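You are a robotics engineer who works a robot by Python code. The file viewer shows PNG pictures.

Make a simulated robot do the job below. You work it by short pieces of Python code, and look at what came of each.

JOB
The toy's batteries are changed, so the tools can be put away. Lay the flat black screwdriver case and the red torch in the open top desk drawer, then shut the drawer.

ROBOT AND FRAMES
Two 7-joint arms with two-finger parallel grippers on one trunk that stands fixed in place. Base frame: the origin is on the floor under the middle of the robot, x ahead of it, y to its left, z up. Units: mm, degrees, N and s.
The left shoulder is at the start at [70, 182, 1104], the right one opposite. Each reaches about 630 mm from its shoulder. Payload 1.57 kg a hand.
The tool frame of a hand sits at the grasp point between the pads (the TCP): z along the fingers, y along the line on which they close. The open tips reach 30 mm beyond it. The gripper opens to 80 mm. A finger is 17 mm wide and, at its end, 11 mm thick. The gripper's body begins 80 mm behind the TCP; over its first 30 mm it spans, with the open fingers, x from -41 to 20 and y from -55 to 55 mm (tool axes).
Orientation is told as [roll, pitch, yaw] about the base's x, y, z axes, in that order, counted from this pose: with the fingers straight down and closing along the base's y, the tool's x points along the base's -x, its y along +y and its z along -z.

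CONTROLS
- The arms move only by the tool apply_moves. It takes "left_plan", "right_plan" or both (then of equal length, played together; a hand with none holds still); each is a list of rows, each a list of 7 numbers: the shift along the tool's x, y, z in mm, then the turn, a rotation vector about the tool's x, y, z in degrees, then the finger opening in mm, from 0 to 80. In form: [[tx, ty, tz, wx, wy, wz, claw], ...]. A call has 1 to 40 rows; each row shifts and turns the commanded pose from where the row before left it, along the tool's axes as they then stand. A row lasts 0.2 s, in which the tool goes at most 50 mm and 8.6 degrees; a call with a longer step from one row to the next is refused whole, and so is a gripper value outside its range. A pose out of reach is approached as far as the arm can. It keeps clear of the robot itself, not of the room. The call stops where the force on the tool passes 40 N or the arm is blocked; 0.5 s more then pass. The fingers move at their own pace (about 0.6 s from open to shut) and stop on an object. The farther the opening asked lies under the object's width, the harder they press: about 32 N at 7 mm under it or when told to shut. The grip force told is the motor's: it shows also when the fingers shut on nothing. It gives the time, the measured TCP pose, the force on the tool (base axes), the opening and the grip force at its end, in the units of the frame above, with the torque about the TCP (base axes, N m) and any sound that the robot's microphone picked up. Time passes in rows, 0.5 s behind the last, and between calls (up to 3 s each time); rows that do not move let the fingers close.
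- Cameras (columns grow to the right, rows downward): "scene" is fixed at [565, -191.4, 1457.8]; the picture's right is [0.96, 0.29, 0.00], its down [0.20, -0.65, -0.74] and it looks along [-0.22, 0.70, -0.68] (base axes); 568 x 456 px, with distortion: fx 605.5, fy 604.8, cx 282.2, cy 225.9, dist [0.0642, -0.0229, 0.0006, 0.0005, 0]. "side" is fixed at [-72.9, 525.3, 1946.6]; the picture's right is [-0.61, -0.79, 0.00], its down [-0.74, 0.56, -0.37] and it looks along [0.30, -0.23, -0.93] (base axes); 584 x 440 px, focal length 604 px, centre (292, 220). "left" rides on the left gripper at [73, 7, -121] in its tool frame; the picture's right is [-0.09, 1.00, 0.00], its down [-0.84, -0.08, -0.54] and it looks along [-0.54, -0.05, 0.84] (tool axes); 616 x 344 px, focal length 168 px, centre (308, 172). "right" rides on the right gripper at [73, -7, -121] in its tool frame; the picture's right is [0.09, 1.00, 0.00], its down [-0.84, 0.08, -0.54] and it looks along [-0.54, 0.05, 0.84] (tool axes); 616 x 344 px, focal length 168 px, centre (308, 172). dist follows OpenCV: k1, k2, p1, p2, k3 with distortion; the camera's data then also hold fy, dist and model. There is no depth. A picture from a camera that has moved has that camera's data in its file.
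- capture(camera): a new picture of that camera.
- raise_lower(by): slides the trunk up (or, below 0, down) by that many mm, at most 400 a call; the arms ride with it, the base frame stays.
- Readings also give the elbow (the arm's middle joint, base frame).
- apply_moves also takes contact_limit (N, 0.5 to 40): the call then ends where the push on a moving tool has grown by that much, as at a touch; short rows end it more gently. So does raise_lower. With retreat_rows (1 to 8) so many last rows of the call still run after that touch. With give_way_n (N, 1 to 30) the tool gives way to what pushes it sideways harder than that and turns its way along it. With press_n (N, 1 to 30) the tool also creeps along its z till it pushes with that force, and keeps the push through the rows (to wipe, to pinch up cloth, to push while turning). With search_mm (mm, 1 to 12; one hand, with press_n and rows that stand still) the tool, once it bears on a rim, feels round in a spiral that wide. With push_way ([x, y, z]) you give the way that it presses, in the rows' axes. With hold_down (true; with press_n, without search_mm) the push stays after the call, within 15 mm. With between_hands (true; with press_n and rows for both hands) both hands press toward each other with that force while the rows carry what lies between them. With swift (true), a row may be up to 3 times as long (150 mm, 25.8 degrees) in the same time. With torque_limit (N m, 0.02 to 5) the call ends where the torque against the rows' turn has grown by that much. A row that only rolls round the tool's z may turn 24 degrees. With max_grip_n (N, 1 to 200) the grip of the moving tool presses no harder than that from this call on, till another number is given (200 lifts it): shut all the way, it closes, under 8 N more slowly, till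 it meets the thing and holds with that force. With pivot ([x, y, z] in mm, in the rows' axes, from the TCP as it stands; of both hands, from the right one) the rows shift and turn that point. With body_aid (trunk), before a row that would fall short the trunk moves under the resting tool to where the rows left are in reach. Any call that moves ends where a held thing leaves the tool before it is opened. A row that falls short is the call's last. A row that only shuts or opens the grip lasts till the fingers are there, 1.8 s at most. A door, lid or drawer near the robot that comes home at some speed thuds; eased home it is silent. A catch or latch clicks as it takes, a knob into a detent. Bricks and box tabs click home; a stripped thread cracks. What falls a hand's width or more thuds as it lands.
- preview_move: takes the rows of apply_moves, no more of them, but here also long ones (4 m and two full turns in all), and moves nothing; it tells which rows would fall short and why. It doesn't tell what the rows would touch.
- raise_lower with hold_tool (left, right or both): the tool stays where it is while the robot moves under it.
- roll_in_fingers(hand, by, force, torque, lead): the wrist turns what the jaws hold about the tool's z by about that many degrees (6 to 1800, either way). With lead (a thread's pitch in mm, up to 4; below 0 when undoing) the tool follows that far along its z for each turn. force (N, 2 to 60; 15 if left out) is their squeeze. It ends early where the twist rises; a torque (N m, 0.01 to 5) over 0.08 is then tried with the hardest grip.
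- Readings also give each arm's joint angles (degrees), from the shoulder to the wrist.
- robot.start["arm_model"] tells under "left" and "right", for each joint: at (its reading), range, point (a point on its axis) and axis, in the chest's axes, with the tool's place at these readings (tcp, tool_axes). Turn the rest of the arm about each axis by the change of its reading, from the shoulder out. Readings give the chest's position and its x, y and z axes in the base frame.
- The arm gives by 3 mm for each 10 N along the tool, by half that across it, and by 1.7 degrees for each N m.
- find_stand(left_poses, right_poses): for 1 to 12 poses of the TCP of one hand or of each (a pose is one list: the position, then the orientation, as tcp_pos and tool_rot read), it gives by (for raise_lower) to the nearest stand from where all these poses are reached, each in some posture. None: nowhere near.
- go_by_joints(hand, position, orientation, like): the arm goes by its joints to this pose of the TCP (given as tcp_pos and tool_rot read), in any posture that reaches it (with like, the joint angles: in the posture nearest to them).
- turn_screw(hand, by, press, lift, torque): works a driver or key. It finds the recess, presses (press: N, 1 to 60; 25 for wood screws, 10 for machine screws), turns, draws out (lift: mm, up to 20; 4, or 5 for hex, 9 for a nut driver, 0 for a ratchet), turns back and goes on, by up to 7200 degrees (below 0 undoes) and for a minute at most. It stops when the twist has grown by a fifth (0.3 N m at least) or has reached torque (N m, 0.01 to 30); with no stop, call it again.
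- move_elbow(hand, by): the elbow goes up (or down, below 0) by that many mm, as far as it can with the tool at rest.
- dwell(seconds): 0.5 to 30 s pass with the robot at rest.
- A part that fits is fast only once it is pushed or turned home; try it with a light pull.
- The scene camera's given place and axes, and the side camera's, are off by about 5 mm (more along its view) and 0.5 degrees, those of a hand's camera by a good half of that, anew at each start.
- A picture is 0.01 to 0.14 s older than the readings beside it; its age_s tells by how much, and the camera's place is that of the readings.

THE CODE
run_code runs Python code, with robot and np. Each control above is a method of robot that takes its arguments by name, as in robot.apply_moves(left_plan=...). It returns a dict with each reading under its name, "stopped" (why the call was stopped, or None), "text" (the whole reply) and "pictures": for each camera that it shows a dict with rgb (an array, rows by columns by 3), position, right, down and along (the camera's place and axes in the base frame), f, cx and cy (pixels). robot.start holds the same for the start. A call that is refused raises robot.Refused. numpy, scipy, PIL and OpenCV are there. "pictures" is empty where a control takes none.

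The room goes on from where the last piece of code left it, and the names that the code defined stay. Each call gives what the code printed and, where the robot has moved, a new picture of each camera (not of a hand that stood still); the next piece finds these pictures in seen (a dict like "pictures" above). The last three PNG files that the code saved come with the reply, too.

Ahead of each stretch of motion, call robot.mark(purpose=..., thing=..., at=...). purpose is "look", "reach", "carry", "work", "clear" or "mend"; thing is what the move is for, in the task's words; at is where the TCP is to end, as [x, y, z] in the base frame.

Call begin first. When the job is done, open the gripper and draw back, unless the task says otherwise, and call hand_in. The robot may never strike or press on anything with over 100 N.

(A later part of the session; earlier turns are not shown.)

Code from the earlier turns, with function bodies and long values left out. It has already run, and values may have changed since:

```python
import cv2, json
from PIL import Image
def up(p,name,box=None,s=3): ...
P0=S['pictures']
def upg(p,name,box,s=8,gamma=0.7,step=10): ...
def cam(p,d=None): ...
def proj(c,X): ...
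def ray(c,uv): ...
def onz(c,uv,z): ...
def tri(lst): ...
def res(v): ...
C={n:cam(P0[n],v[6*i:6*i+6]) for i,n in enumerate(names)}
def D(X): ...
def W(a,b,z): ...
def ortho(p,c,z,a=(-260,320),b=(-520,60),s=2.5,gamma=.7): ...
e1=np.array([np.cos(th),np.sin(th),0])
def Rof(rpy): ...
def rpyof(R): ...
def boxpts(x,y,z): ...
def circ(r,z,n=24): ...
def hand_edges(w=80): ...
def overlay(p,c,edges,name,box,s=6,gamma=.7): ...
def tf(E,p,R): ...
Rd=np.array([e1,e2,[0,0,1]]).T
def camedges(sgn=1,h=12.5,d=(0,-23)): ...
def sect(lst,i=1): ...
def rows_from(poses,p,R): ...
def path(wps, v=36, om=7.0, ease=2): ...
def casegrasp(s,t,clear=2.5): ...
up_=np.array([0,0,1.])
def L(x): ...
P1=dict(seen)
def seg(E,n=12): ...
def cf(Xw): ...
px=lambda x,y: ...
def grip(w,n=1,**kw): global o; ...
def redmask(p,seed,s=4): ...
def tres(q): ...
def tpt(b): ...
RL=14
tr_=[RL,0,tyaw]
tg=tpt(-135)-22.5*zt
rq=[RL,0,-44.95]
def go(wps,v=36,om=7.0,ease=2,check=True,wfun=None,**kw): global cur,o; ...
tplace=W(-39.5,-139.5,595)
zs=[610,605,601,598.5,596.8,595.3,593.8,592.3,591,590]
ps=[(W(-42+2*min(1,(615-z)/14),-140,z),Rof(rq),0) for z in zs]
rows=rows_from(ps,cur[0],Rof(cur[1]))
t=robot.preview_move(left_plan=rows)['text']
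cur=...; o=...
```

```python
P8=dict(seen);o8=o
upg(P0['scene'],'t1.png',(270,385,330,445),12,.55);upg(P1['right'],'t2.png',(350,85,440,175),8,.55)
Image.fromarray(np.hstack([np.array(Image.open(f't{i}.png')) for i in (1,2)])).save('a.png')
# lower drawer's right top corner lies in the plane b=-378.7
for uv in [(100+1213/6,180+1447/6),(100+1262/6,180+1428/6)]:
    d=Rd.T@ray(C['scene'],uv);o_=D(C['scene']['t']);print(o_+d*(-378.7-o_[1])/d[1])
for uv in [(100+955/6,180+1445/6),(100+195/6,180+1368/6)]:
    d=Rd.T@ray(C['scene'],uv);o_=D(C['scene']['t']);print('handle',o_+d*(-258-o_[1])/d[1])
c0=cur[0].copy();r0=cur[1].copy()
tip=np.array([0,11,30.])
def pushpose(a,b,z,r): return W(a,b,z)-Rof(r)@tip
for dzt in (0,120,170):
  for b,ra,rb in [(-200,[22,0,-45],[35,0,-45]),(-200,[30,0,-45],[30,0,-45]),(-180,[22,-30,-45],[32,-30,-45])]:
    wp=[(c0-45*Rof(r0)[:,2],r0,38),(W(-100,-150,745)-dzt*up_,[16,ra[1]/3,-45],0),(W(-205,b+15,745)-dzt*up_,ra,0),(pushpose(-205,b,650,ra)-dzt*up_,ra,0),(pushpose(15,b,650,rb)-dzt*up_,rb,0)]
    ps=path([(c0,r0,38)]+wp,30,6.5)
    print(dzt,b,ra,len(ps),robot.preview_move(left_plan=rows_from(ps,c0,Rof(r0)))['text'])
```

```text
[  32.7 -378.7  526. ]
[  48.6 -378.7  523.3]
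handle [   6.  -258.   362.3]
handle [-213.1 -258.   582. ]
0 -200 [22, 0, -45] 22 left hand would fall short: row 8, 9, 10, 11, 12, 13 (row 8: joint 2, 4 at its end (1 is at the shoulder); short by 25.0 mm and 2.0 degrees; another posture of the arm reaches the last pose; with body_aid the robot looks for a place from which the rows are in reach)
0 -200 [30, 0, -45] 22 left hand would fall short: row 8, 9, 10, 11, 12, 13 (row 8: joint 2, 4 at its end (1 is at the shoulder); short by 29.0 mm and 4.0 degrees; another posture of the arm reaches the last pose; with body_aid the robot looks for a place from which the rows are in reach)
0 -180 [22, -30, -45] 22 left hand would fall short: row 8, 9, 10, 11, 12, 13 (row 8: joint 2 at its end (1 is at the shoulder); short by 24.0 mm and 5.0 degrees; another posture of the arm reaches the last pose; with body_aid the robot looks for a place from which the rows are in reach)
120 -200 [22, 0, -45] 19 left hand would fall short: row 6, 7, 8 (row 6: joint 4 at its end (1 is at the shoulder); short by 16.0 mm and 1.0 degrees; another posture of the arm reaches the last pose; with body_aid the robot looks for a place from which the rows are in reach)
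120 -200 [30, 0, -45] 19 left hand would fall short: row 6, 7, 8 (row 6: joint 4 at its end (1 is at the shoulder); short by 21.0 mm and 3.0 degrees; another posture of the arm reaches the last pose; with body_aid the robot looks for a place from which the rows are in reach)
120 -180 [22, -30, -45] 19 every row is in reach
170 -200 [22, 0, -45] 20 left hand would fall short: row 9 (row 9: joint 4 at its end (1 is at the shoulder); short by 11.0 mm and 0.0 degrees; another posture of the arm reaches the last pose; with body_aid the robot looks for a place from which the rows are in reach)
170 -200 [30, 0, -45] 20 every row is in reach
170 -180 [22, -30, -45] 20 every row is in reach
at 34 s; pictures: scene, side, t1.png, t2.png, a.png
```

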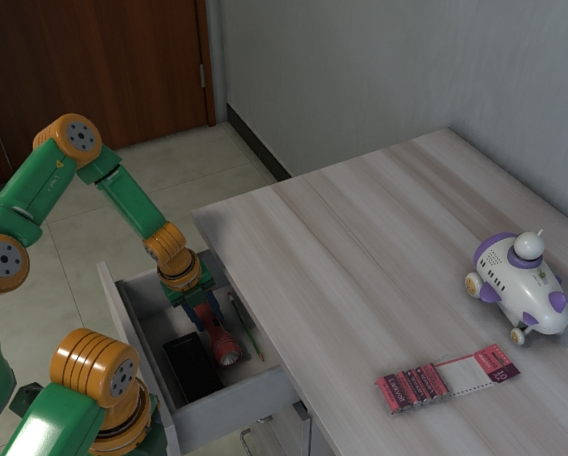

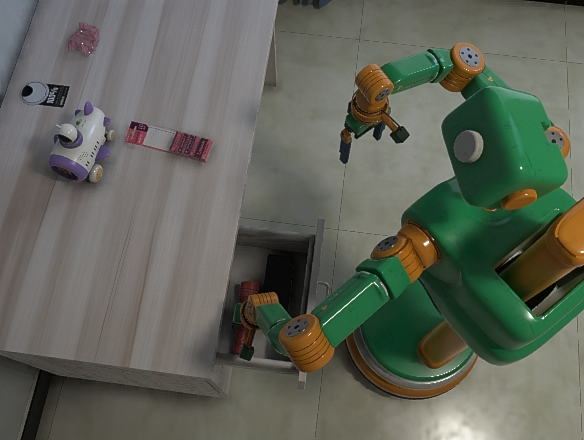

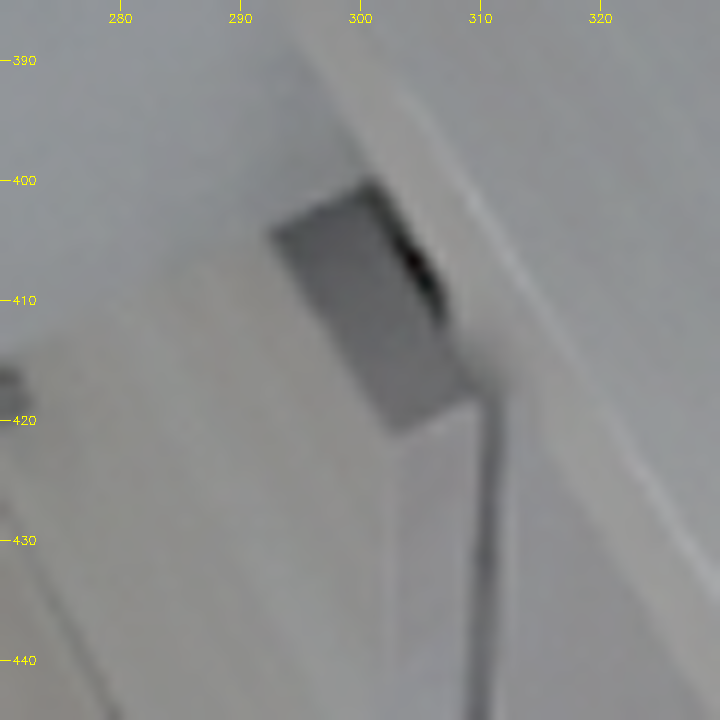

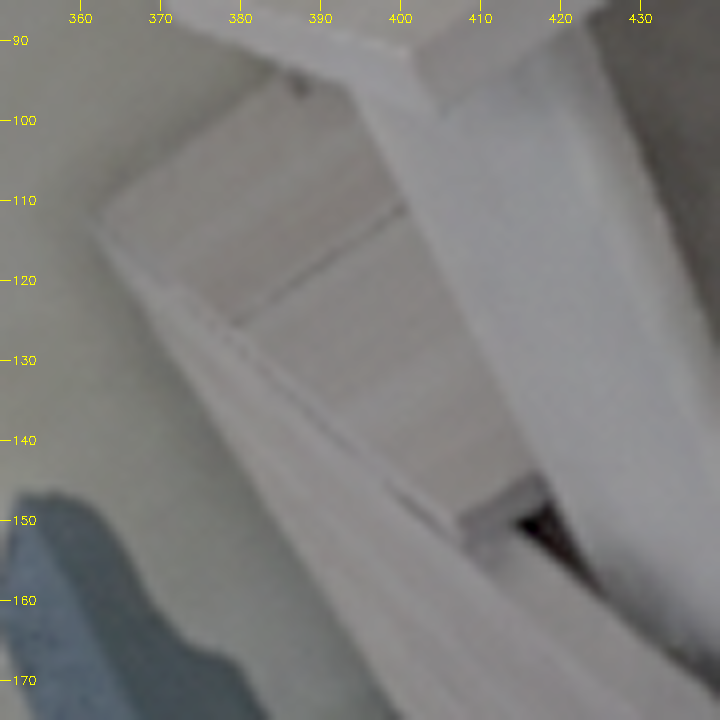

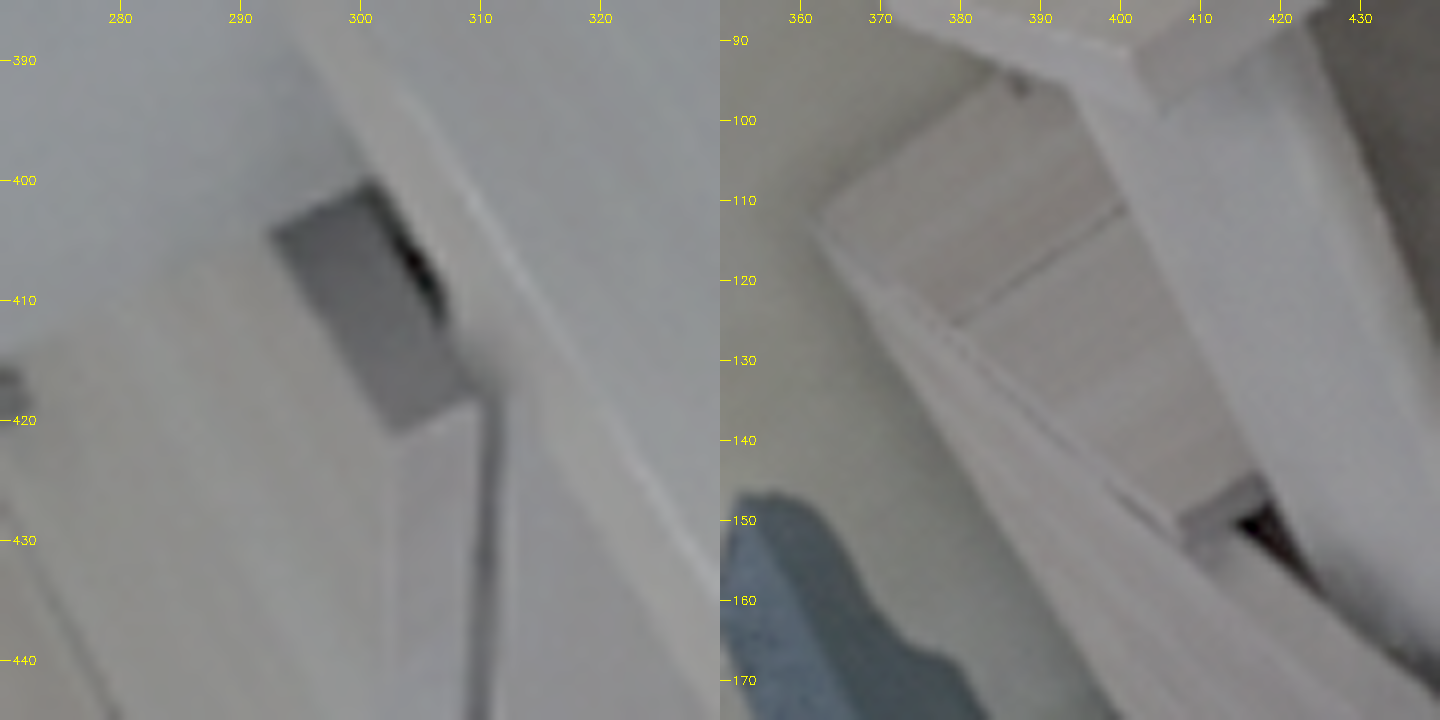

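```python
wout=W(-59,-142,640)
for dzt in (130,150,175):
  for b,ra,rb in [(-200,[45,0,-45],[45,0,-45]),(-200,[30,0,-45],[45,0,-45]),(-190,[46,0,-60],[46,0,-60])]:
    wp=[(W(-190,b+18,750)-dzt*up_,[(14+ra[0])/2,0,(ra[2]-45)/2],0),(pushpose(-212,b,670,ra)-dzt*up_,[ra[0]-4,0,ra[2]],0),(pushpose(-200,b,617,ra)-dzt*up_,ra,0)]
    ps=[(wout,Rof(rq),38)]+path([(wout,rq,38)]+wp,30,6.5)+path([wp[-1],(pushpose(36,b,617,rb)-dzt*up_,rb,0)],20,6.5)
    print(dzt,b,ra,len(ps),robot.preview_move(left_plan=rows_from(ps,c0,Rof(r0)))['text'])
```

```text
130 -200 [45, 0, -45] 27 left hand would fall short: row 5, 6, 7, 8, 9, 10, 11, 12 (row 5: joint 4 at its end (1 is at the shoulder); short by 21.0 mm and 2.0 degrees; another posture of the arm reaches the last pose; with body_aid the robot looks for a place from which the rows are in reach)
130 -200 [30, 0, -45] 27 left hand would fall short: row 5, 6, 7, 8, 9, 10, 11, 12 (row 5: joint 4 at its end (1 is at the shoulder); short by 13.0 mm and 1.0 degrees; another posture of the arm reaches the last pose; with body_aid the robot looks for a place from which the rows are in reach)
130 -190 [46, 0, -60] 27 left hand would fall short: row 5, 6, 7, 8, 9, 10, 11 (row 5: joint 4 at its end (1 is at the shoulder); short by 18.0 mm and 2.0 degrees; another posture of the arm reaches the last pose; with body_aid the robot looks for a place from which the rows are in reach)
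150 -200 [45, 0, -45] 27 left hand would fall short: row 5, 6, 7, 8, 9, 10, 11 (row 5: joint 4 at its end (1 is at the shoulder); short by 18.0 mm and 2.0 degrees; another posture of the arm reaches the last pose; with body_aid the robot looks for a place from which the rows are in reach)
150 -200 [30, 0, -45] 27 left hand would fall short: row 5, 6, 7, 8, 9, 10 (row 5: joint 4 at its end (1 is at the shoulder); short by 8.0 mm and 0.0 degrees; another posture of the arm reaches the last pose; with body_aid the robot looks for a place from which the rows are in reach)
150 -190 [46, 0, -60] 27 left hand would fall short: row 5, 6, 7, 8, 9 (row 5: joint 4 at its end (1 is at the shoulder); short by 14.0 mm and 2.0 degrees; another posture of the arm reaches the last pose; with body_aid the robot looks for a place from which the rows are in reach)
175 -200 [45, 0, -45] 27 left hand would fall short: row 6, 7, 8 (row 6: joint 4 at its end (1 is at the shoulder); short by 30.0 mm and 3.0 degrees; another posture of the arm reaches the last pose; with body_aid the robot looks for a place from which the rows are in reach)
175 -200 [30, 0, -45] 27 left hand would fall short: row 6, 7 (row 6: joint 4 at its end (1 is at the shoulder); short by 15.0 mm and 1.0 degrees; another posture of the arm reaches the last pose; with body_aid the robot looks for a place from which the rows are in reach)
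175 -190 [46, 0, -60] 27 every row is in reach
at 34 s; pictures: scene, side
```

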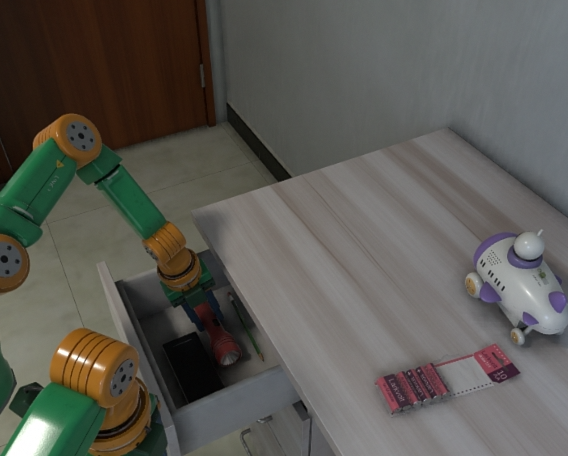

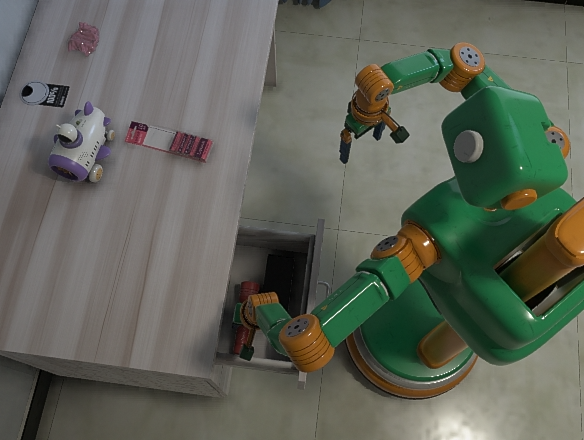

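```python
robot.mark(purpose='clear',thing='red torch',at=L(wout+180*up_))
grip(39)
if not o['stopped'] and o['left_width']>35:
    go([(c0-26*Rof(r0)[:,2],r0,39),(wout,rq,39)],v=16,ease=1)
    if not o['stopped']:
        o=robot.raise_lower(by=180);print(o['stopped']);print('\n'.join(l for l in o['text'].split('\n') if not l.startswith('right_')));print(D(o['left_tcp_pos']))
        cur[0]=cur[0]+180*up_
```

```text
clock: 35.0
left_tcp_pos: [212.2, 439.7, 594.2]
left_tool_rot: [14.0, -0.2, -44.7]
left_ft_force: [0.3, 0.1, -1.5]
left_mean force: [0.06, 0.07, -0.33]
left_wrist_torque: [0.0, -0.03, 0.0]
left_width: 39.4
left_grip_force: 0.1
left_joint angles: [36.0, 104.9, -87.9, 110.1, 62.0, -31.5, -18.0]
left_elbow: [48.1, 399.3, 957.7]
left joints allow a turn about the tool's z of: [320.0, -200.0]
trunk travel left (down, up): [-566.0, 374.0]
chest position: [2.1, 2.0, 929.5]
chest axes: [[1.0, 0.0, -0.0017], [0.0, 1.0, -0.0023], [0.0017, 0.0023, 1.0]]
5 rows; aim [200.7 426.6 640. ] [ 14.   0. -45.] stopped: None desk frame [ -59.2 -140.3  640.9]
clock: 36.4
left_tcp_pos: [199.4, 427.7, 640.9]
left_tool_rot: [13.7, 0.2, -45.1]
left_ft_force: [-0.5, -0.2, 0.0]
left_wrist_torque: [-0.02, 0.0, 0.01]
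left_width: 39.4
left_grip_force: 0.0
left_joint angles: [36.1, 117.0, -82.5, 122.1, 68.3, -35.9, -22.2]
left_elbow: [25.1, 390.8, 994.7]
left joints allow a turn about the tool's z of: [320.0, -200.0]
trunk travel left (down, up): [-566.0, 374.0]
chest position: [2.1, 1.9, 929.5]
chest axes: [[1.0, 0.0, -0.0017], [0.0, 1.0, -0.0023], [0.0017, 0.0023, 1.0]]
None
clock: 39.2
left_tcp_pos: [200.1, 427.5, 819.6]
left_tool_rot: [13.7, 0.1, -45.0]
left_ft_force: [-0.4, -0.1, -0.6]
left_wrist_torque: [0.0, 0.0, 0.01]
left_width: 39.4
left_grip_force: 0.1
left_joint angles: [37.1, 116.8, -83.1, 122.1, 68.4, -36.3, -22.5]
left_elbow: [24.5, 388.7, 1171.6]
trunk travel left (down, up): [-746.0, 194.0]
chest position: [1.1, 3.1, 1109.2]
chest axes: [[1.0, 0.0, -0.0017], [0.0, 1.0, -0.0023], [0.0017, 0.0023, 1.0]]
[ -58.8 -140.9  819.6]
at 39 s; pictures: scene, right, left, side
```

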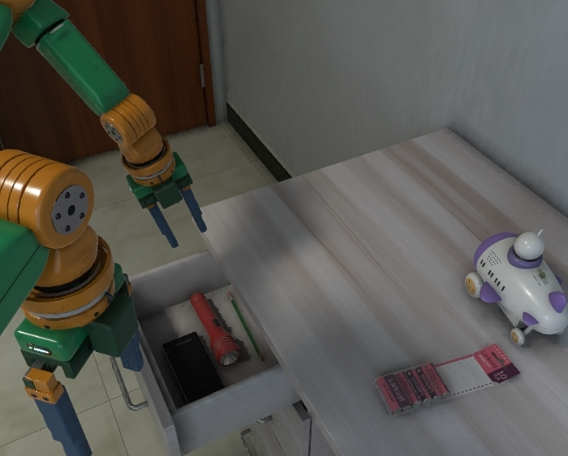

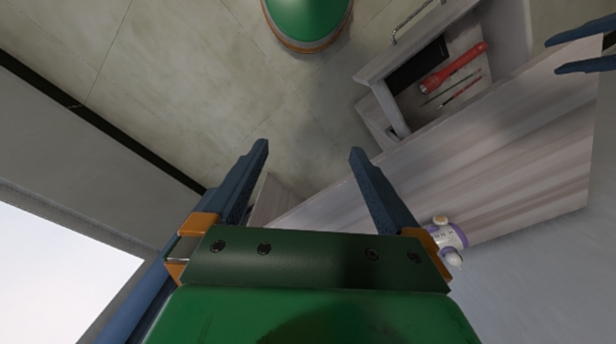

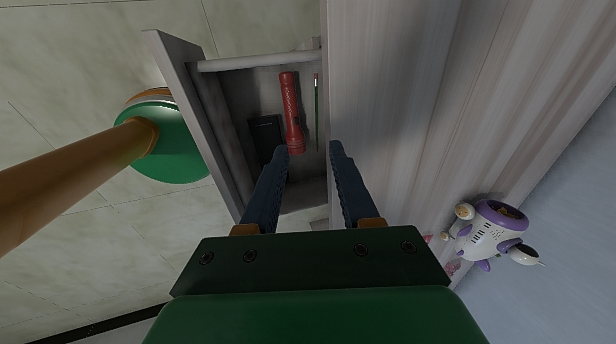

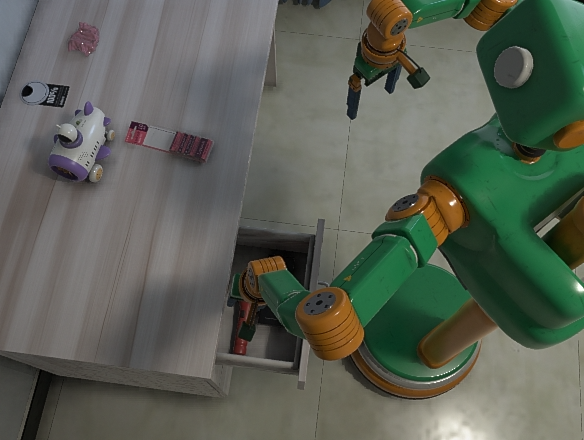

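```python
P9=dict(seen)
def handpts(w):
    E=boxpts((-8.5,8.5),(-w/2-11,w/2+11),(0,30))+boxpts((-9,9),(-w/2-18,w/2+18),(0,-80))+boxpts((-41,20),(-41,41),(-80,-120))+circ(37,-135)+circ(37,-160)+camedges(1,12,(0,-24))
    return np.array([x for ab in seg(E,10) for x in ab])
def bdist(Q,lo,hi): return np.linalg.norm(np.maximum(0,np.maximum(np.array(lo)-Q,Q-np.array(hi))),axis=1).min()
def clr(p,R,w,af=-187):
    Q=D(p+handpts(w)@R.T)
    return np.array([bdist(Q,(af,-379,528),(af+15,-21,689)),bdist(Q,(af-32,-264,577),(af,-136,588)),bdist(Q,(0,-1200,691),(600,0,719))])
ra=[46,0,-58];bp=-190
def tippose(a,b,z,r):
    Q=handpts(0)@Rof(r).T;k=np.argmax(Q@e1);return W(a,b,z)-Q[k]
wp=[(W(-175,-146,762),[25,0,-51],0),(tippose(-210,-160,690,[34,0,-55]),[34,0,-55],0),(tippose(-195,bp,619,ra),ra,0)]
ps=path([tuple(cur)]+wp,30,6)
for p,R,w in ps: print(D(p),rpyof(R),clr(p,R,w))
pend=tippose(33,bp,619,ra);print('end',D(pend),clr(pend,Rof(ra),0,33))
ps2=ps+path([wp[-1],(tippose(40,bp,619,ra),ra,0)],14,6)
print(len(ps2),robot.preview_move(left_plan=rows_from(ps2,cur[0],Rof(cur[1])))['text'])
```

```text
[ -68.4 -141.3  816.7] [ 14.7   0.  -45.4] [124.1 216.4  82.9]
[ -87.  -140.4  809.5] [ 16.2   0.  -46.3] [110.3 204.7  88.1]
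[-114.3 -140.1  797.2] [ 18.5   0.  -47.6] [ 89.2 186.6 103.5]
[-140.8 -141.5  783.2] [ 21.2   0.  -49. ] [ 67.8 168.2 123.8]
[-166.3 -144.5  767.8] [ 24.    0.  -50.5] [ 47.3 149.4 145.5]
[-191.1 -149.4  751.8] [ 26.8   0.  -51.9] [ 31.  132.  167.3]
[-215.5 -155.6  735.5] [ 29.6   0.  -53.2] [ 24.  116.  190.2]
[-235.1 -162.5  714.3] [ 33.1   0.  -54.7] [ 22.3  95.4 208.4]
[-238.9 -170.2  685.8] [ 37.7   0.  -56.1] [ 23.8  67.9 211.9]
[-234.8 -180.4  658. ] [ 42.    0.  -57.2] [ 18.4  40.4 210.9]
[-229.  -187.9  640.4] [ 44.7   0.  -57.8] [ 11.9  23.4 209. ]
[-225.4 -191.7  631.9] [ 46.   0. -58.] [  8.   15.2 207.9]
end [   2.6 -191.7  631.9] [ 0.  15.2 21.1]
31 every row is in reach
at 39 s; pictures: scene, side
```

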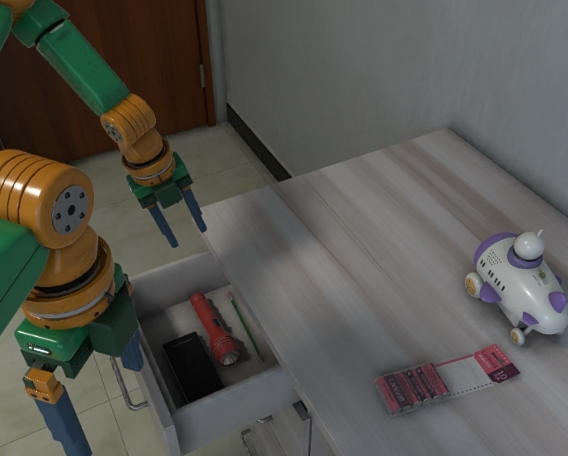

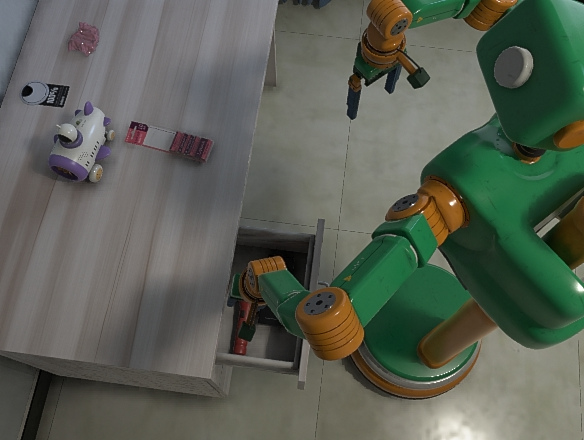

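```python
robot.mark(purpose='reach',thing='top desk drawer',at=L(wp[-1][0]))
go(wp,30,6,wfun=lambda i,p:0)
if not o['stopped']:
    Pa=o['pictures']
    robot.mark(purpose='work',thing='top desk drawer',at=L(pend))
    go([(tippose(20,bp,619,ra),ra,0)],v=9,ease=6)
```

```text
12 rows; aim [118.3 273.8 631.9] [ 46   0 -58] stopped: None desk frame [-224.5 -191.1  632.2]
clock: 42.0
left_tcp_pos: [118.6, 274.8, 632.2]
left_tool_rot: [46.2, 0.2, -58.1]
left_ft_force: [-0.3, 1.0, -0.4]
left_wrist_torque: [-0.03, -0.04, 0.04]
left_width: 0.0
left_grip_force: 23.9
left_joint angles: [3.8, 39.1, -117.7, 84.9, -35.1, -92.6, 71.8]
left_elbow: [72.5, 304.7, 924.4]
left joints allow a turn about the tool's z of: [260.0, -110.0]
trunk travel left (down, up): [-746.0, 194.0]
chest position: [0.9, 2.1, 1108.6]
chest axes: [[1.0, 0.0, -0.0013], [0.0, 1.0, -0.0014], [0.0013, 0.0014, 1.0]]
30 rows; aim [270.2 425.9 631.9] [ 46   0 -58] stopped: None desk frame [  -9.8 -190.9  633.6]
clock: 48.4
left_tcp_pos: [270.1, 426.9, 633.6]
left_tool_rot: [45.7, 0.1, -58.1]
left_ft_force: [-2.3, -2.6, -1.3]
left_wrist_torque: [-0.09, 0.07, -0.02]
left_width: 0.0
left_grip_force: 24.6
left_joint angles: [26.8, 56.5, -115.3, 67.6, -35.8, -48.2, 78.0]
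left_elbow: [123.5, 354.1, 983.5]
left joints allow a turn about the tool's z of: [260.0, -110.0]
trunk travel left (down, up): [-746.0, 194.0]
chest position: [1.4, 2.6, 1109.0]
chest axes: [[1.0, -0.0001, -0.0017], [0.0001, 1.0, -0.0019], [0.0017, 0.0019, 1.0]]
at 48 s; pictures: scene, left, side
```

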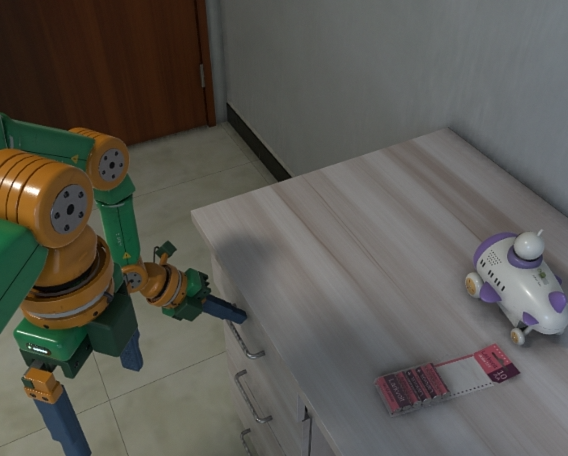

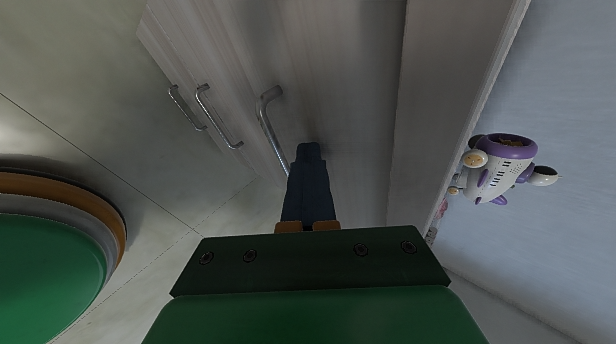

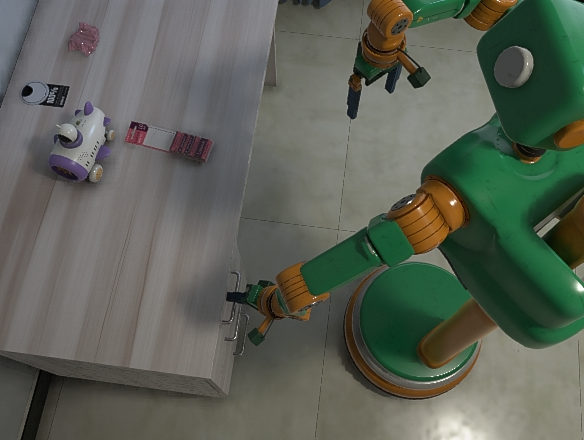

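```python
P10=dict(seen)
robot.mark(purpose='work',thing='top desk drawer',at=L(pend))
go([(tippose(43,bp,619,ra),ra,0)],v=2,ease=0,contact_limit=9)
Pn=robot.capture(camera='scene')['pictures']['scene']
upg(P10['scene'],'t1.png',(220,310,330,456),6,.55);upg(Pn,'t2.png',(220,310,330,456),6,.55)
import os
Image.fromarray(np.hstack([np.array(Image.open(f't{i}.png')) for i in (1,2)])).save('a.png');os.remove('t1.png');os.remove('t2.png')
```

```text
12 rows; aim [286.5 442.2 631.9] [ 46   0 -58] stopped: stopped in row 10 (left hand): the force on the tool changed by as much as was asked; the commanded pose now lies on the row's line, as far along as the tool got desk frame [   0.2 -189.9  632.4]
clock: 50.9
left_tcp_pos: [276.4, 434.7, 632.4]
left_tool_rot: [45.6, 0.0, -58.0]
left_ft_force: [-3.2, -3.3, 2.3]
left_wrist_torque: [0.03, 0.02, -0.03]
left_width: 0.0
left_grip_force: 23.7
left_joint angles: [27.2, 56.1, -114.5, 64.1, -37.1, -44.7, 79.7]
left_elbow: [125.9, 348.8, 983.0]
left joints allow a turn about the tool's z of: [260.0, -360.0]
trunk travel left (down, up): [-746.0, 194.0]
chest position: [0.6, -1.0, 1109.5]
chest axes: [[1.0, -0.0002, -0.0007], [0.0002, 1.0, -0.0007], [0.0007, 0.0007, 1.0]]
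heard: thud
stopped in row 10 (left hand): the force on the tool changed by as much as was asked; the commanded pose now lies on the row's line, as far along as the tool got
at 51 s; pictures: scene, left, side, a.png
```

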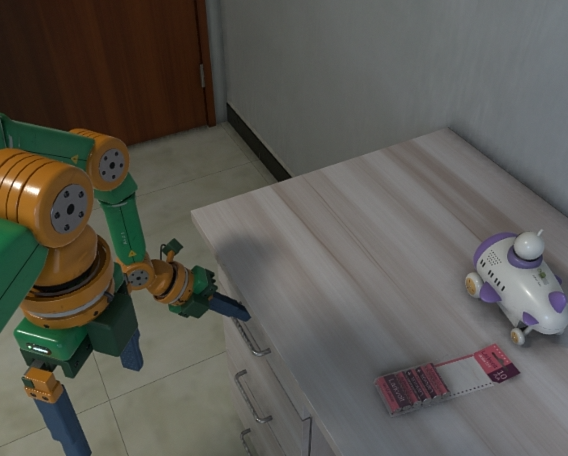

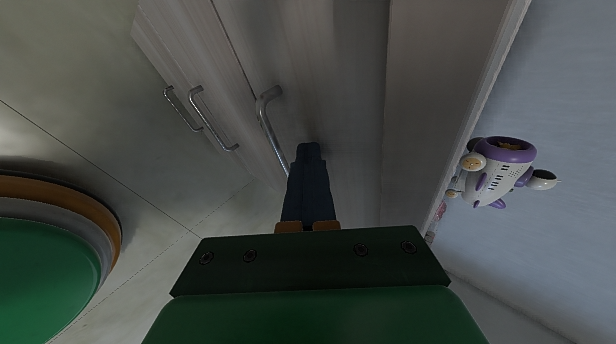

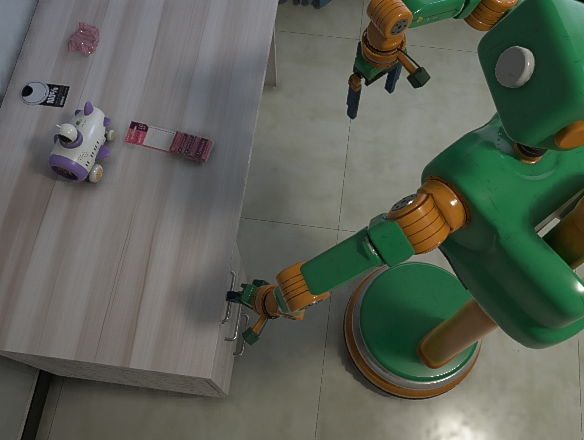

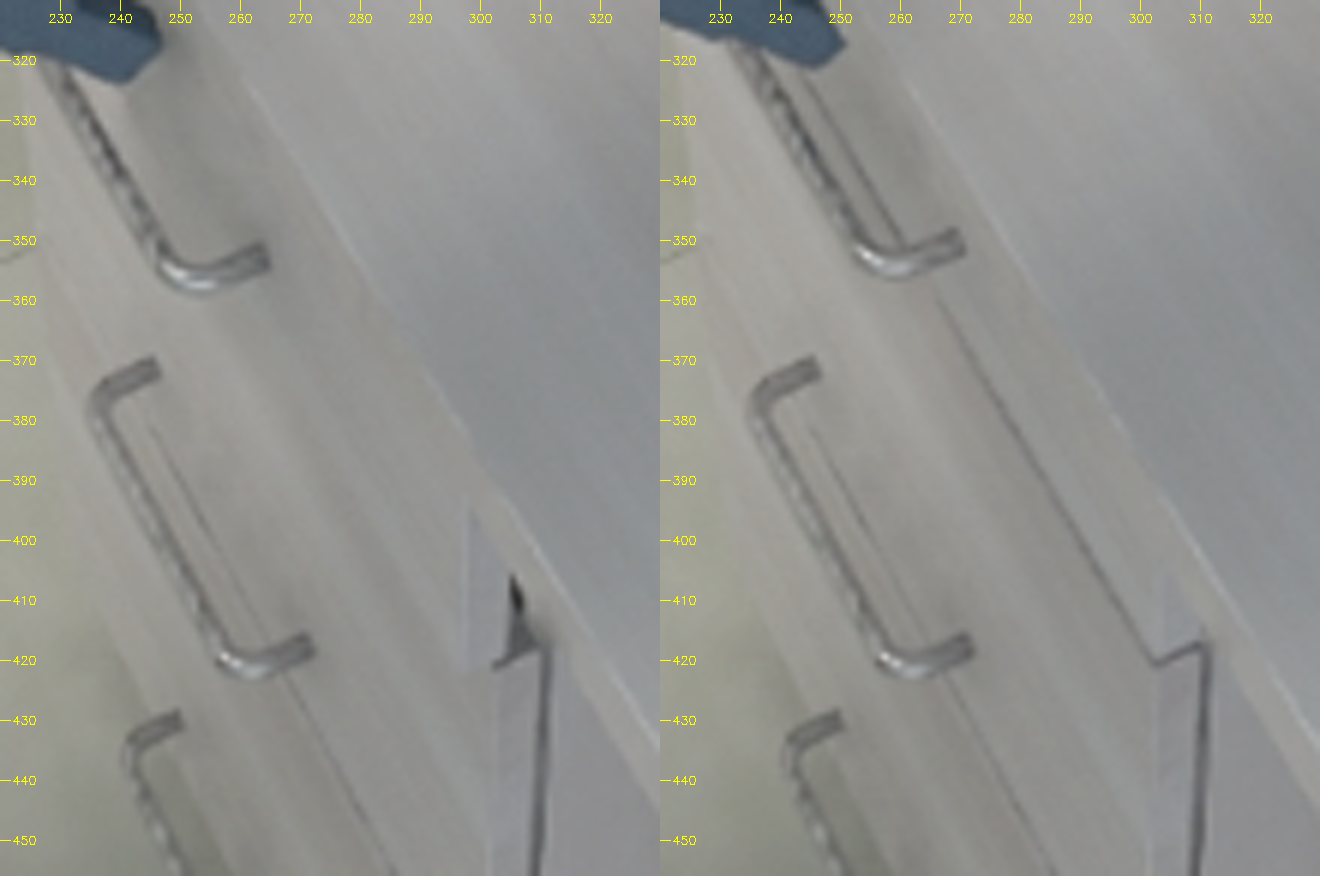

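```python
pb=cur[0]-125*e1+55*up_
ps=path([tuple(cur),(pb,[38,0,-58],80)],26,6)
for i,(p,R,w) in enumerate(ps): print(D(p),clr(p,R,0 if i<3 else 80,31))
robot.mark(purpose='clear',thing='top desk drawer',at=L(pb))
go([(pb,[38,0,-58],80)],26,6,wfun=lambda i,p:0 if i<3 else 80)
Pn=robot.capture(camera='scene')['pictures']['scene'];Ps=robot.capture(camera='side')['pictures']['side']
upg(Pn,'a.png',(190,260,340,456),6,.55)
Image.fromarray(cv2.resize(np.hstack([P0['side']['rgb'][:240,:260],Ps['rgb'][:240,:260]]),None,fx=3,fy=3,interpolation=cv2.INTER_CUBIC)).save('b.png')
```

```text
[  -6.8 -189.9  635.5] [ 7.6 18.5 24.8]
[ -20.6 -189.9  641.6] [21.6 24.9 29.8]
[ -41.5 -189.9  650.7] [42.8 42.5 38.6]
[ -62.3 -189.9  659.9] [34.9 63.6 15.7]
[ -83.1 -189.9  669.1] [55.5 84.2 27.1]
[-104.  -189.9  678.2] [ 76.1 104.4  45.2]
[-117.9 -189.9  684.3] [ 89.9 117.6  58.9]
[-124.8 -189.9  687.4] [ 96.9 124.2  65.7]
8 rows; aim [188.1 346.2 687.4] [ 38   0 -58] stopped: None desk frame [-124.1 -191.8  687.2]
clock: 52.9
left_tcp_pos: [190.0, 345.4, 687.2]
left_tool_rot: [38.5, 0.1, -58.1]
left_ft_force: [-0.5, -0.4, -1.1]
left_wrist_torque: [0.01, -0.01, 0.0]
left_width: 79.9
left_grip_force: 0.1
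left_joint angles: [24.0, 71.2, -116.7, 111.9, -31.7, -69.8, 59.9]
left_elbow: [96.8, 381.9, 1024.2]
left joints allow a turn about the tool's z of: [240.0, -120.0]
trunk travel left (down, up): [-746.0, 194.0]
chest position: [2.4, 0.9, 1109.1]
chest axes: [[1.0, 0.0, -0.0016], [0.0, 1.0, -0.0018], [0.0016, 0.0018, 1.0]]
at 53 s; pictures: scene, left, side, a.png, b.png
```

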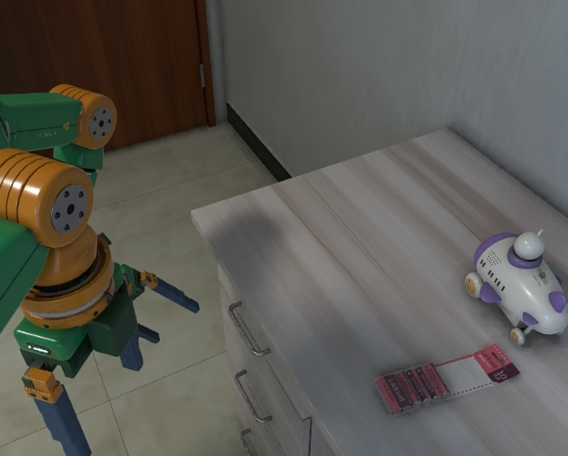

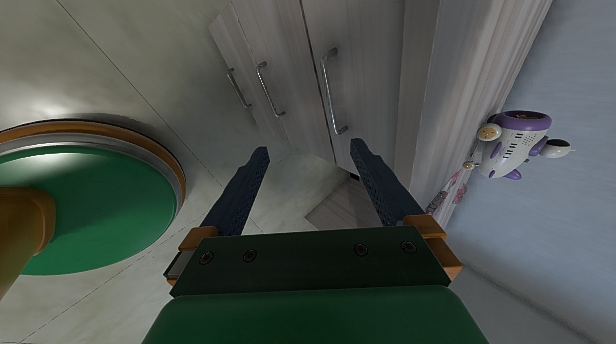

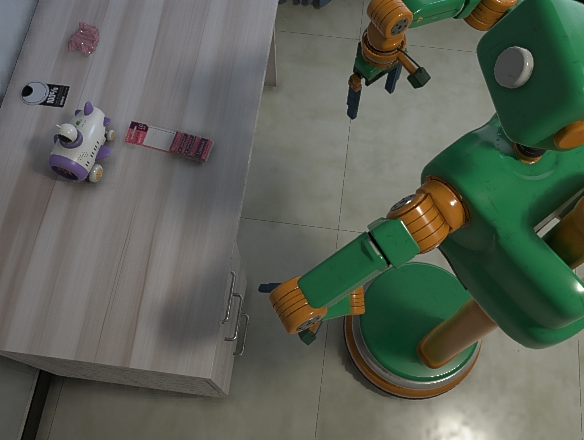

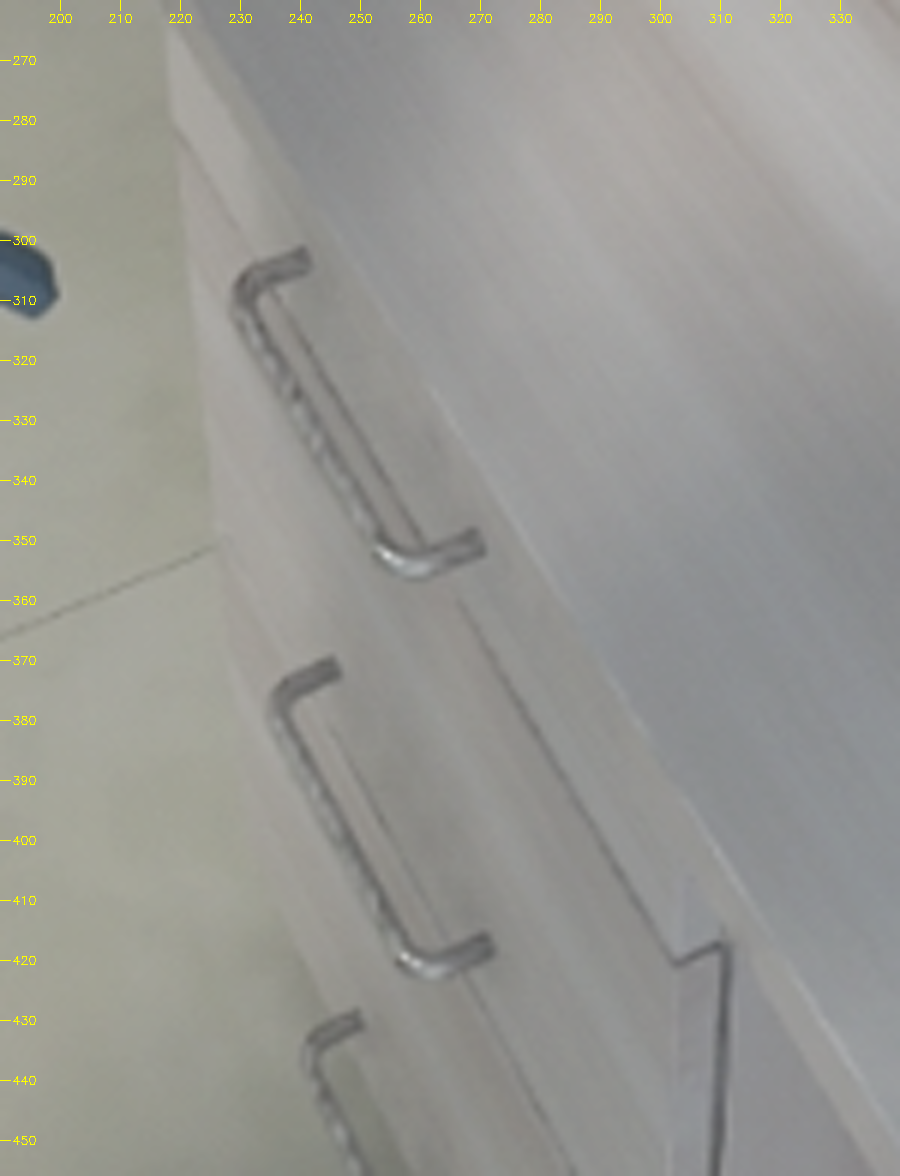

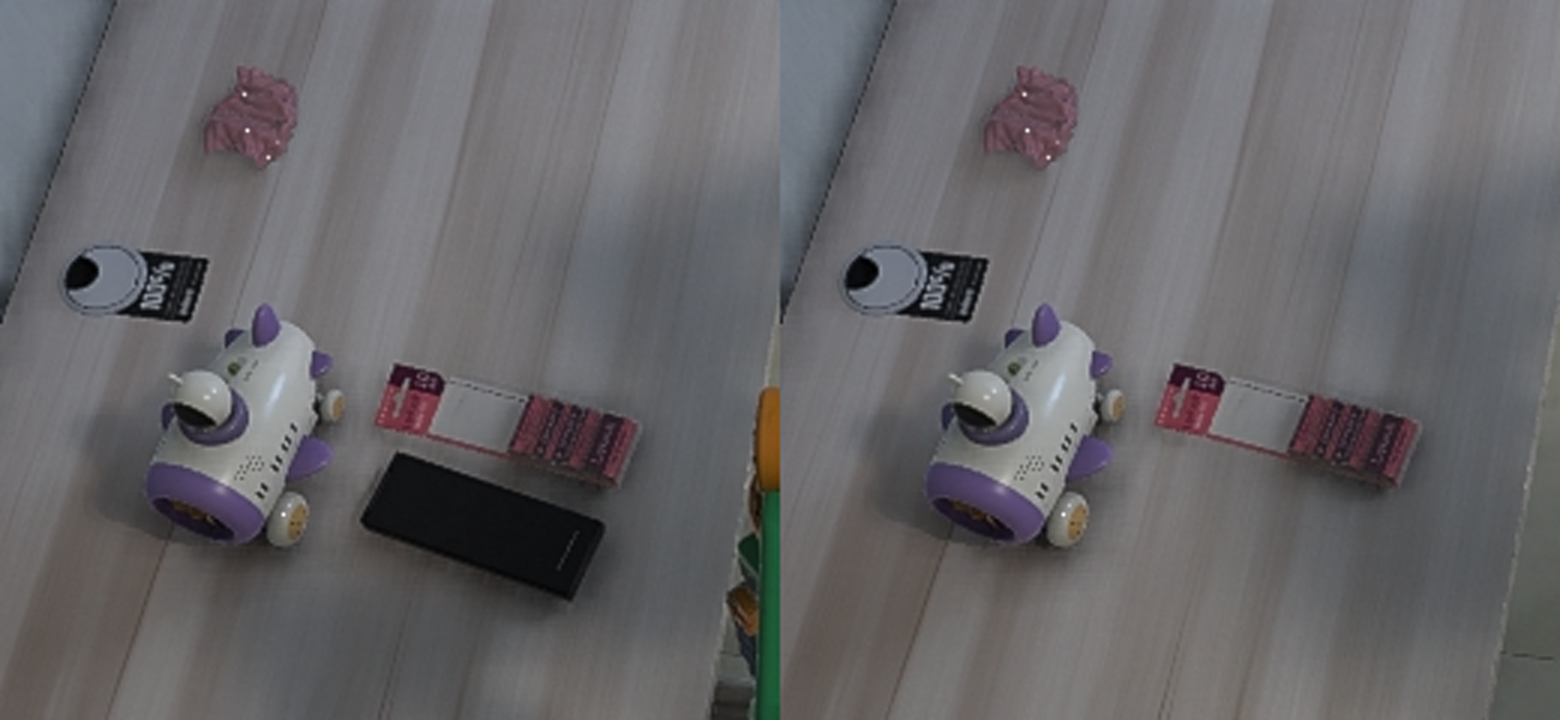

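Request:
hand_in()

```text
Handed in.
```

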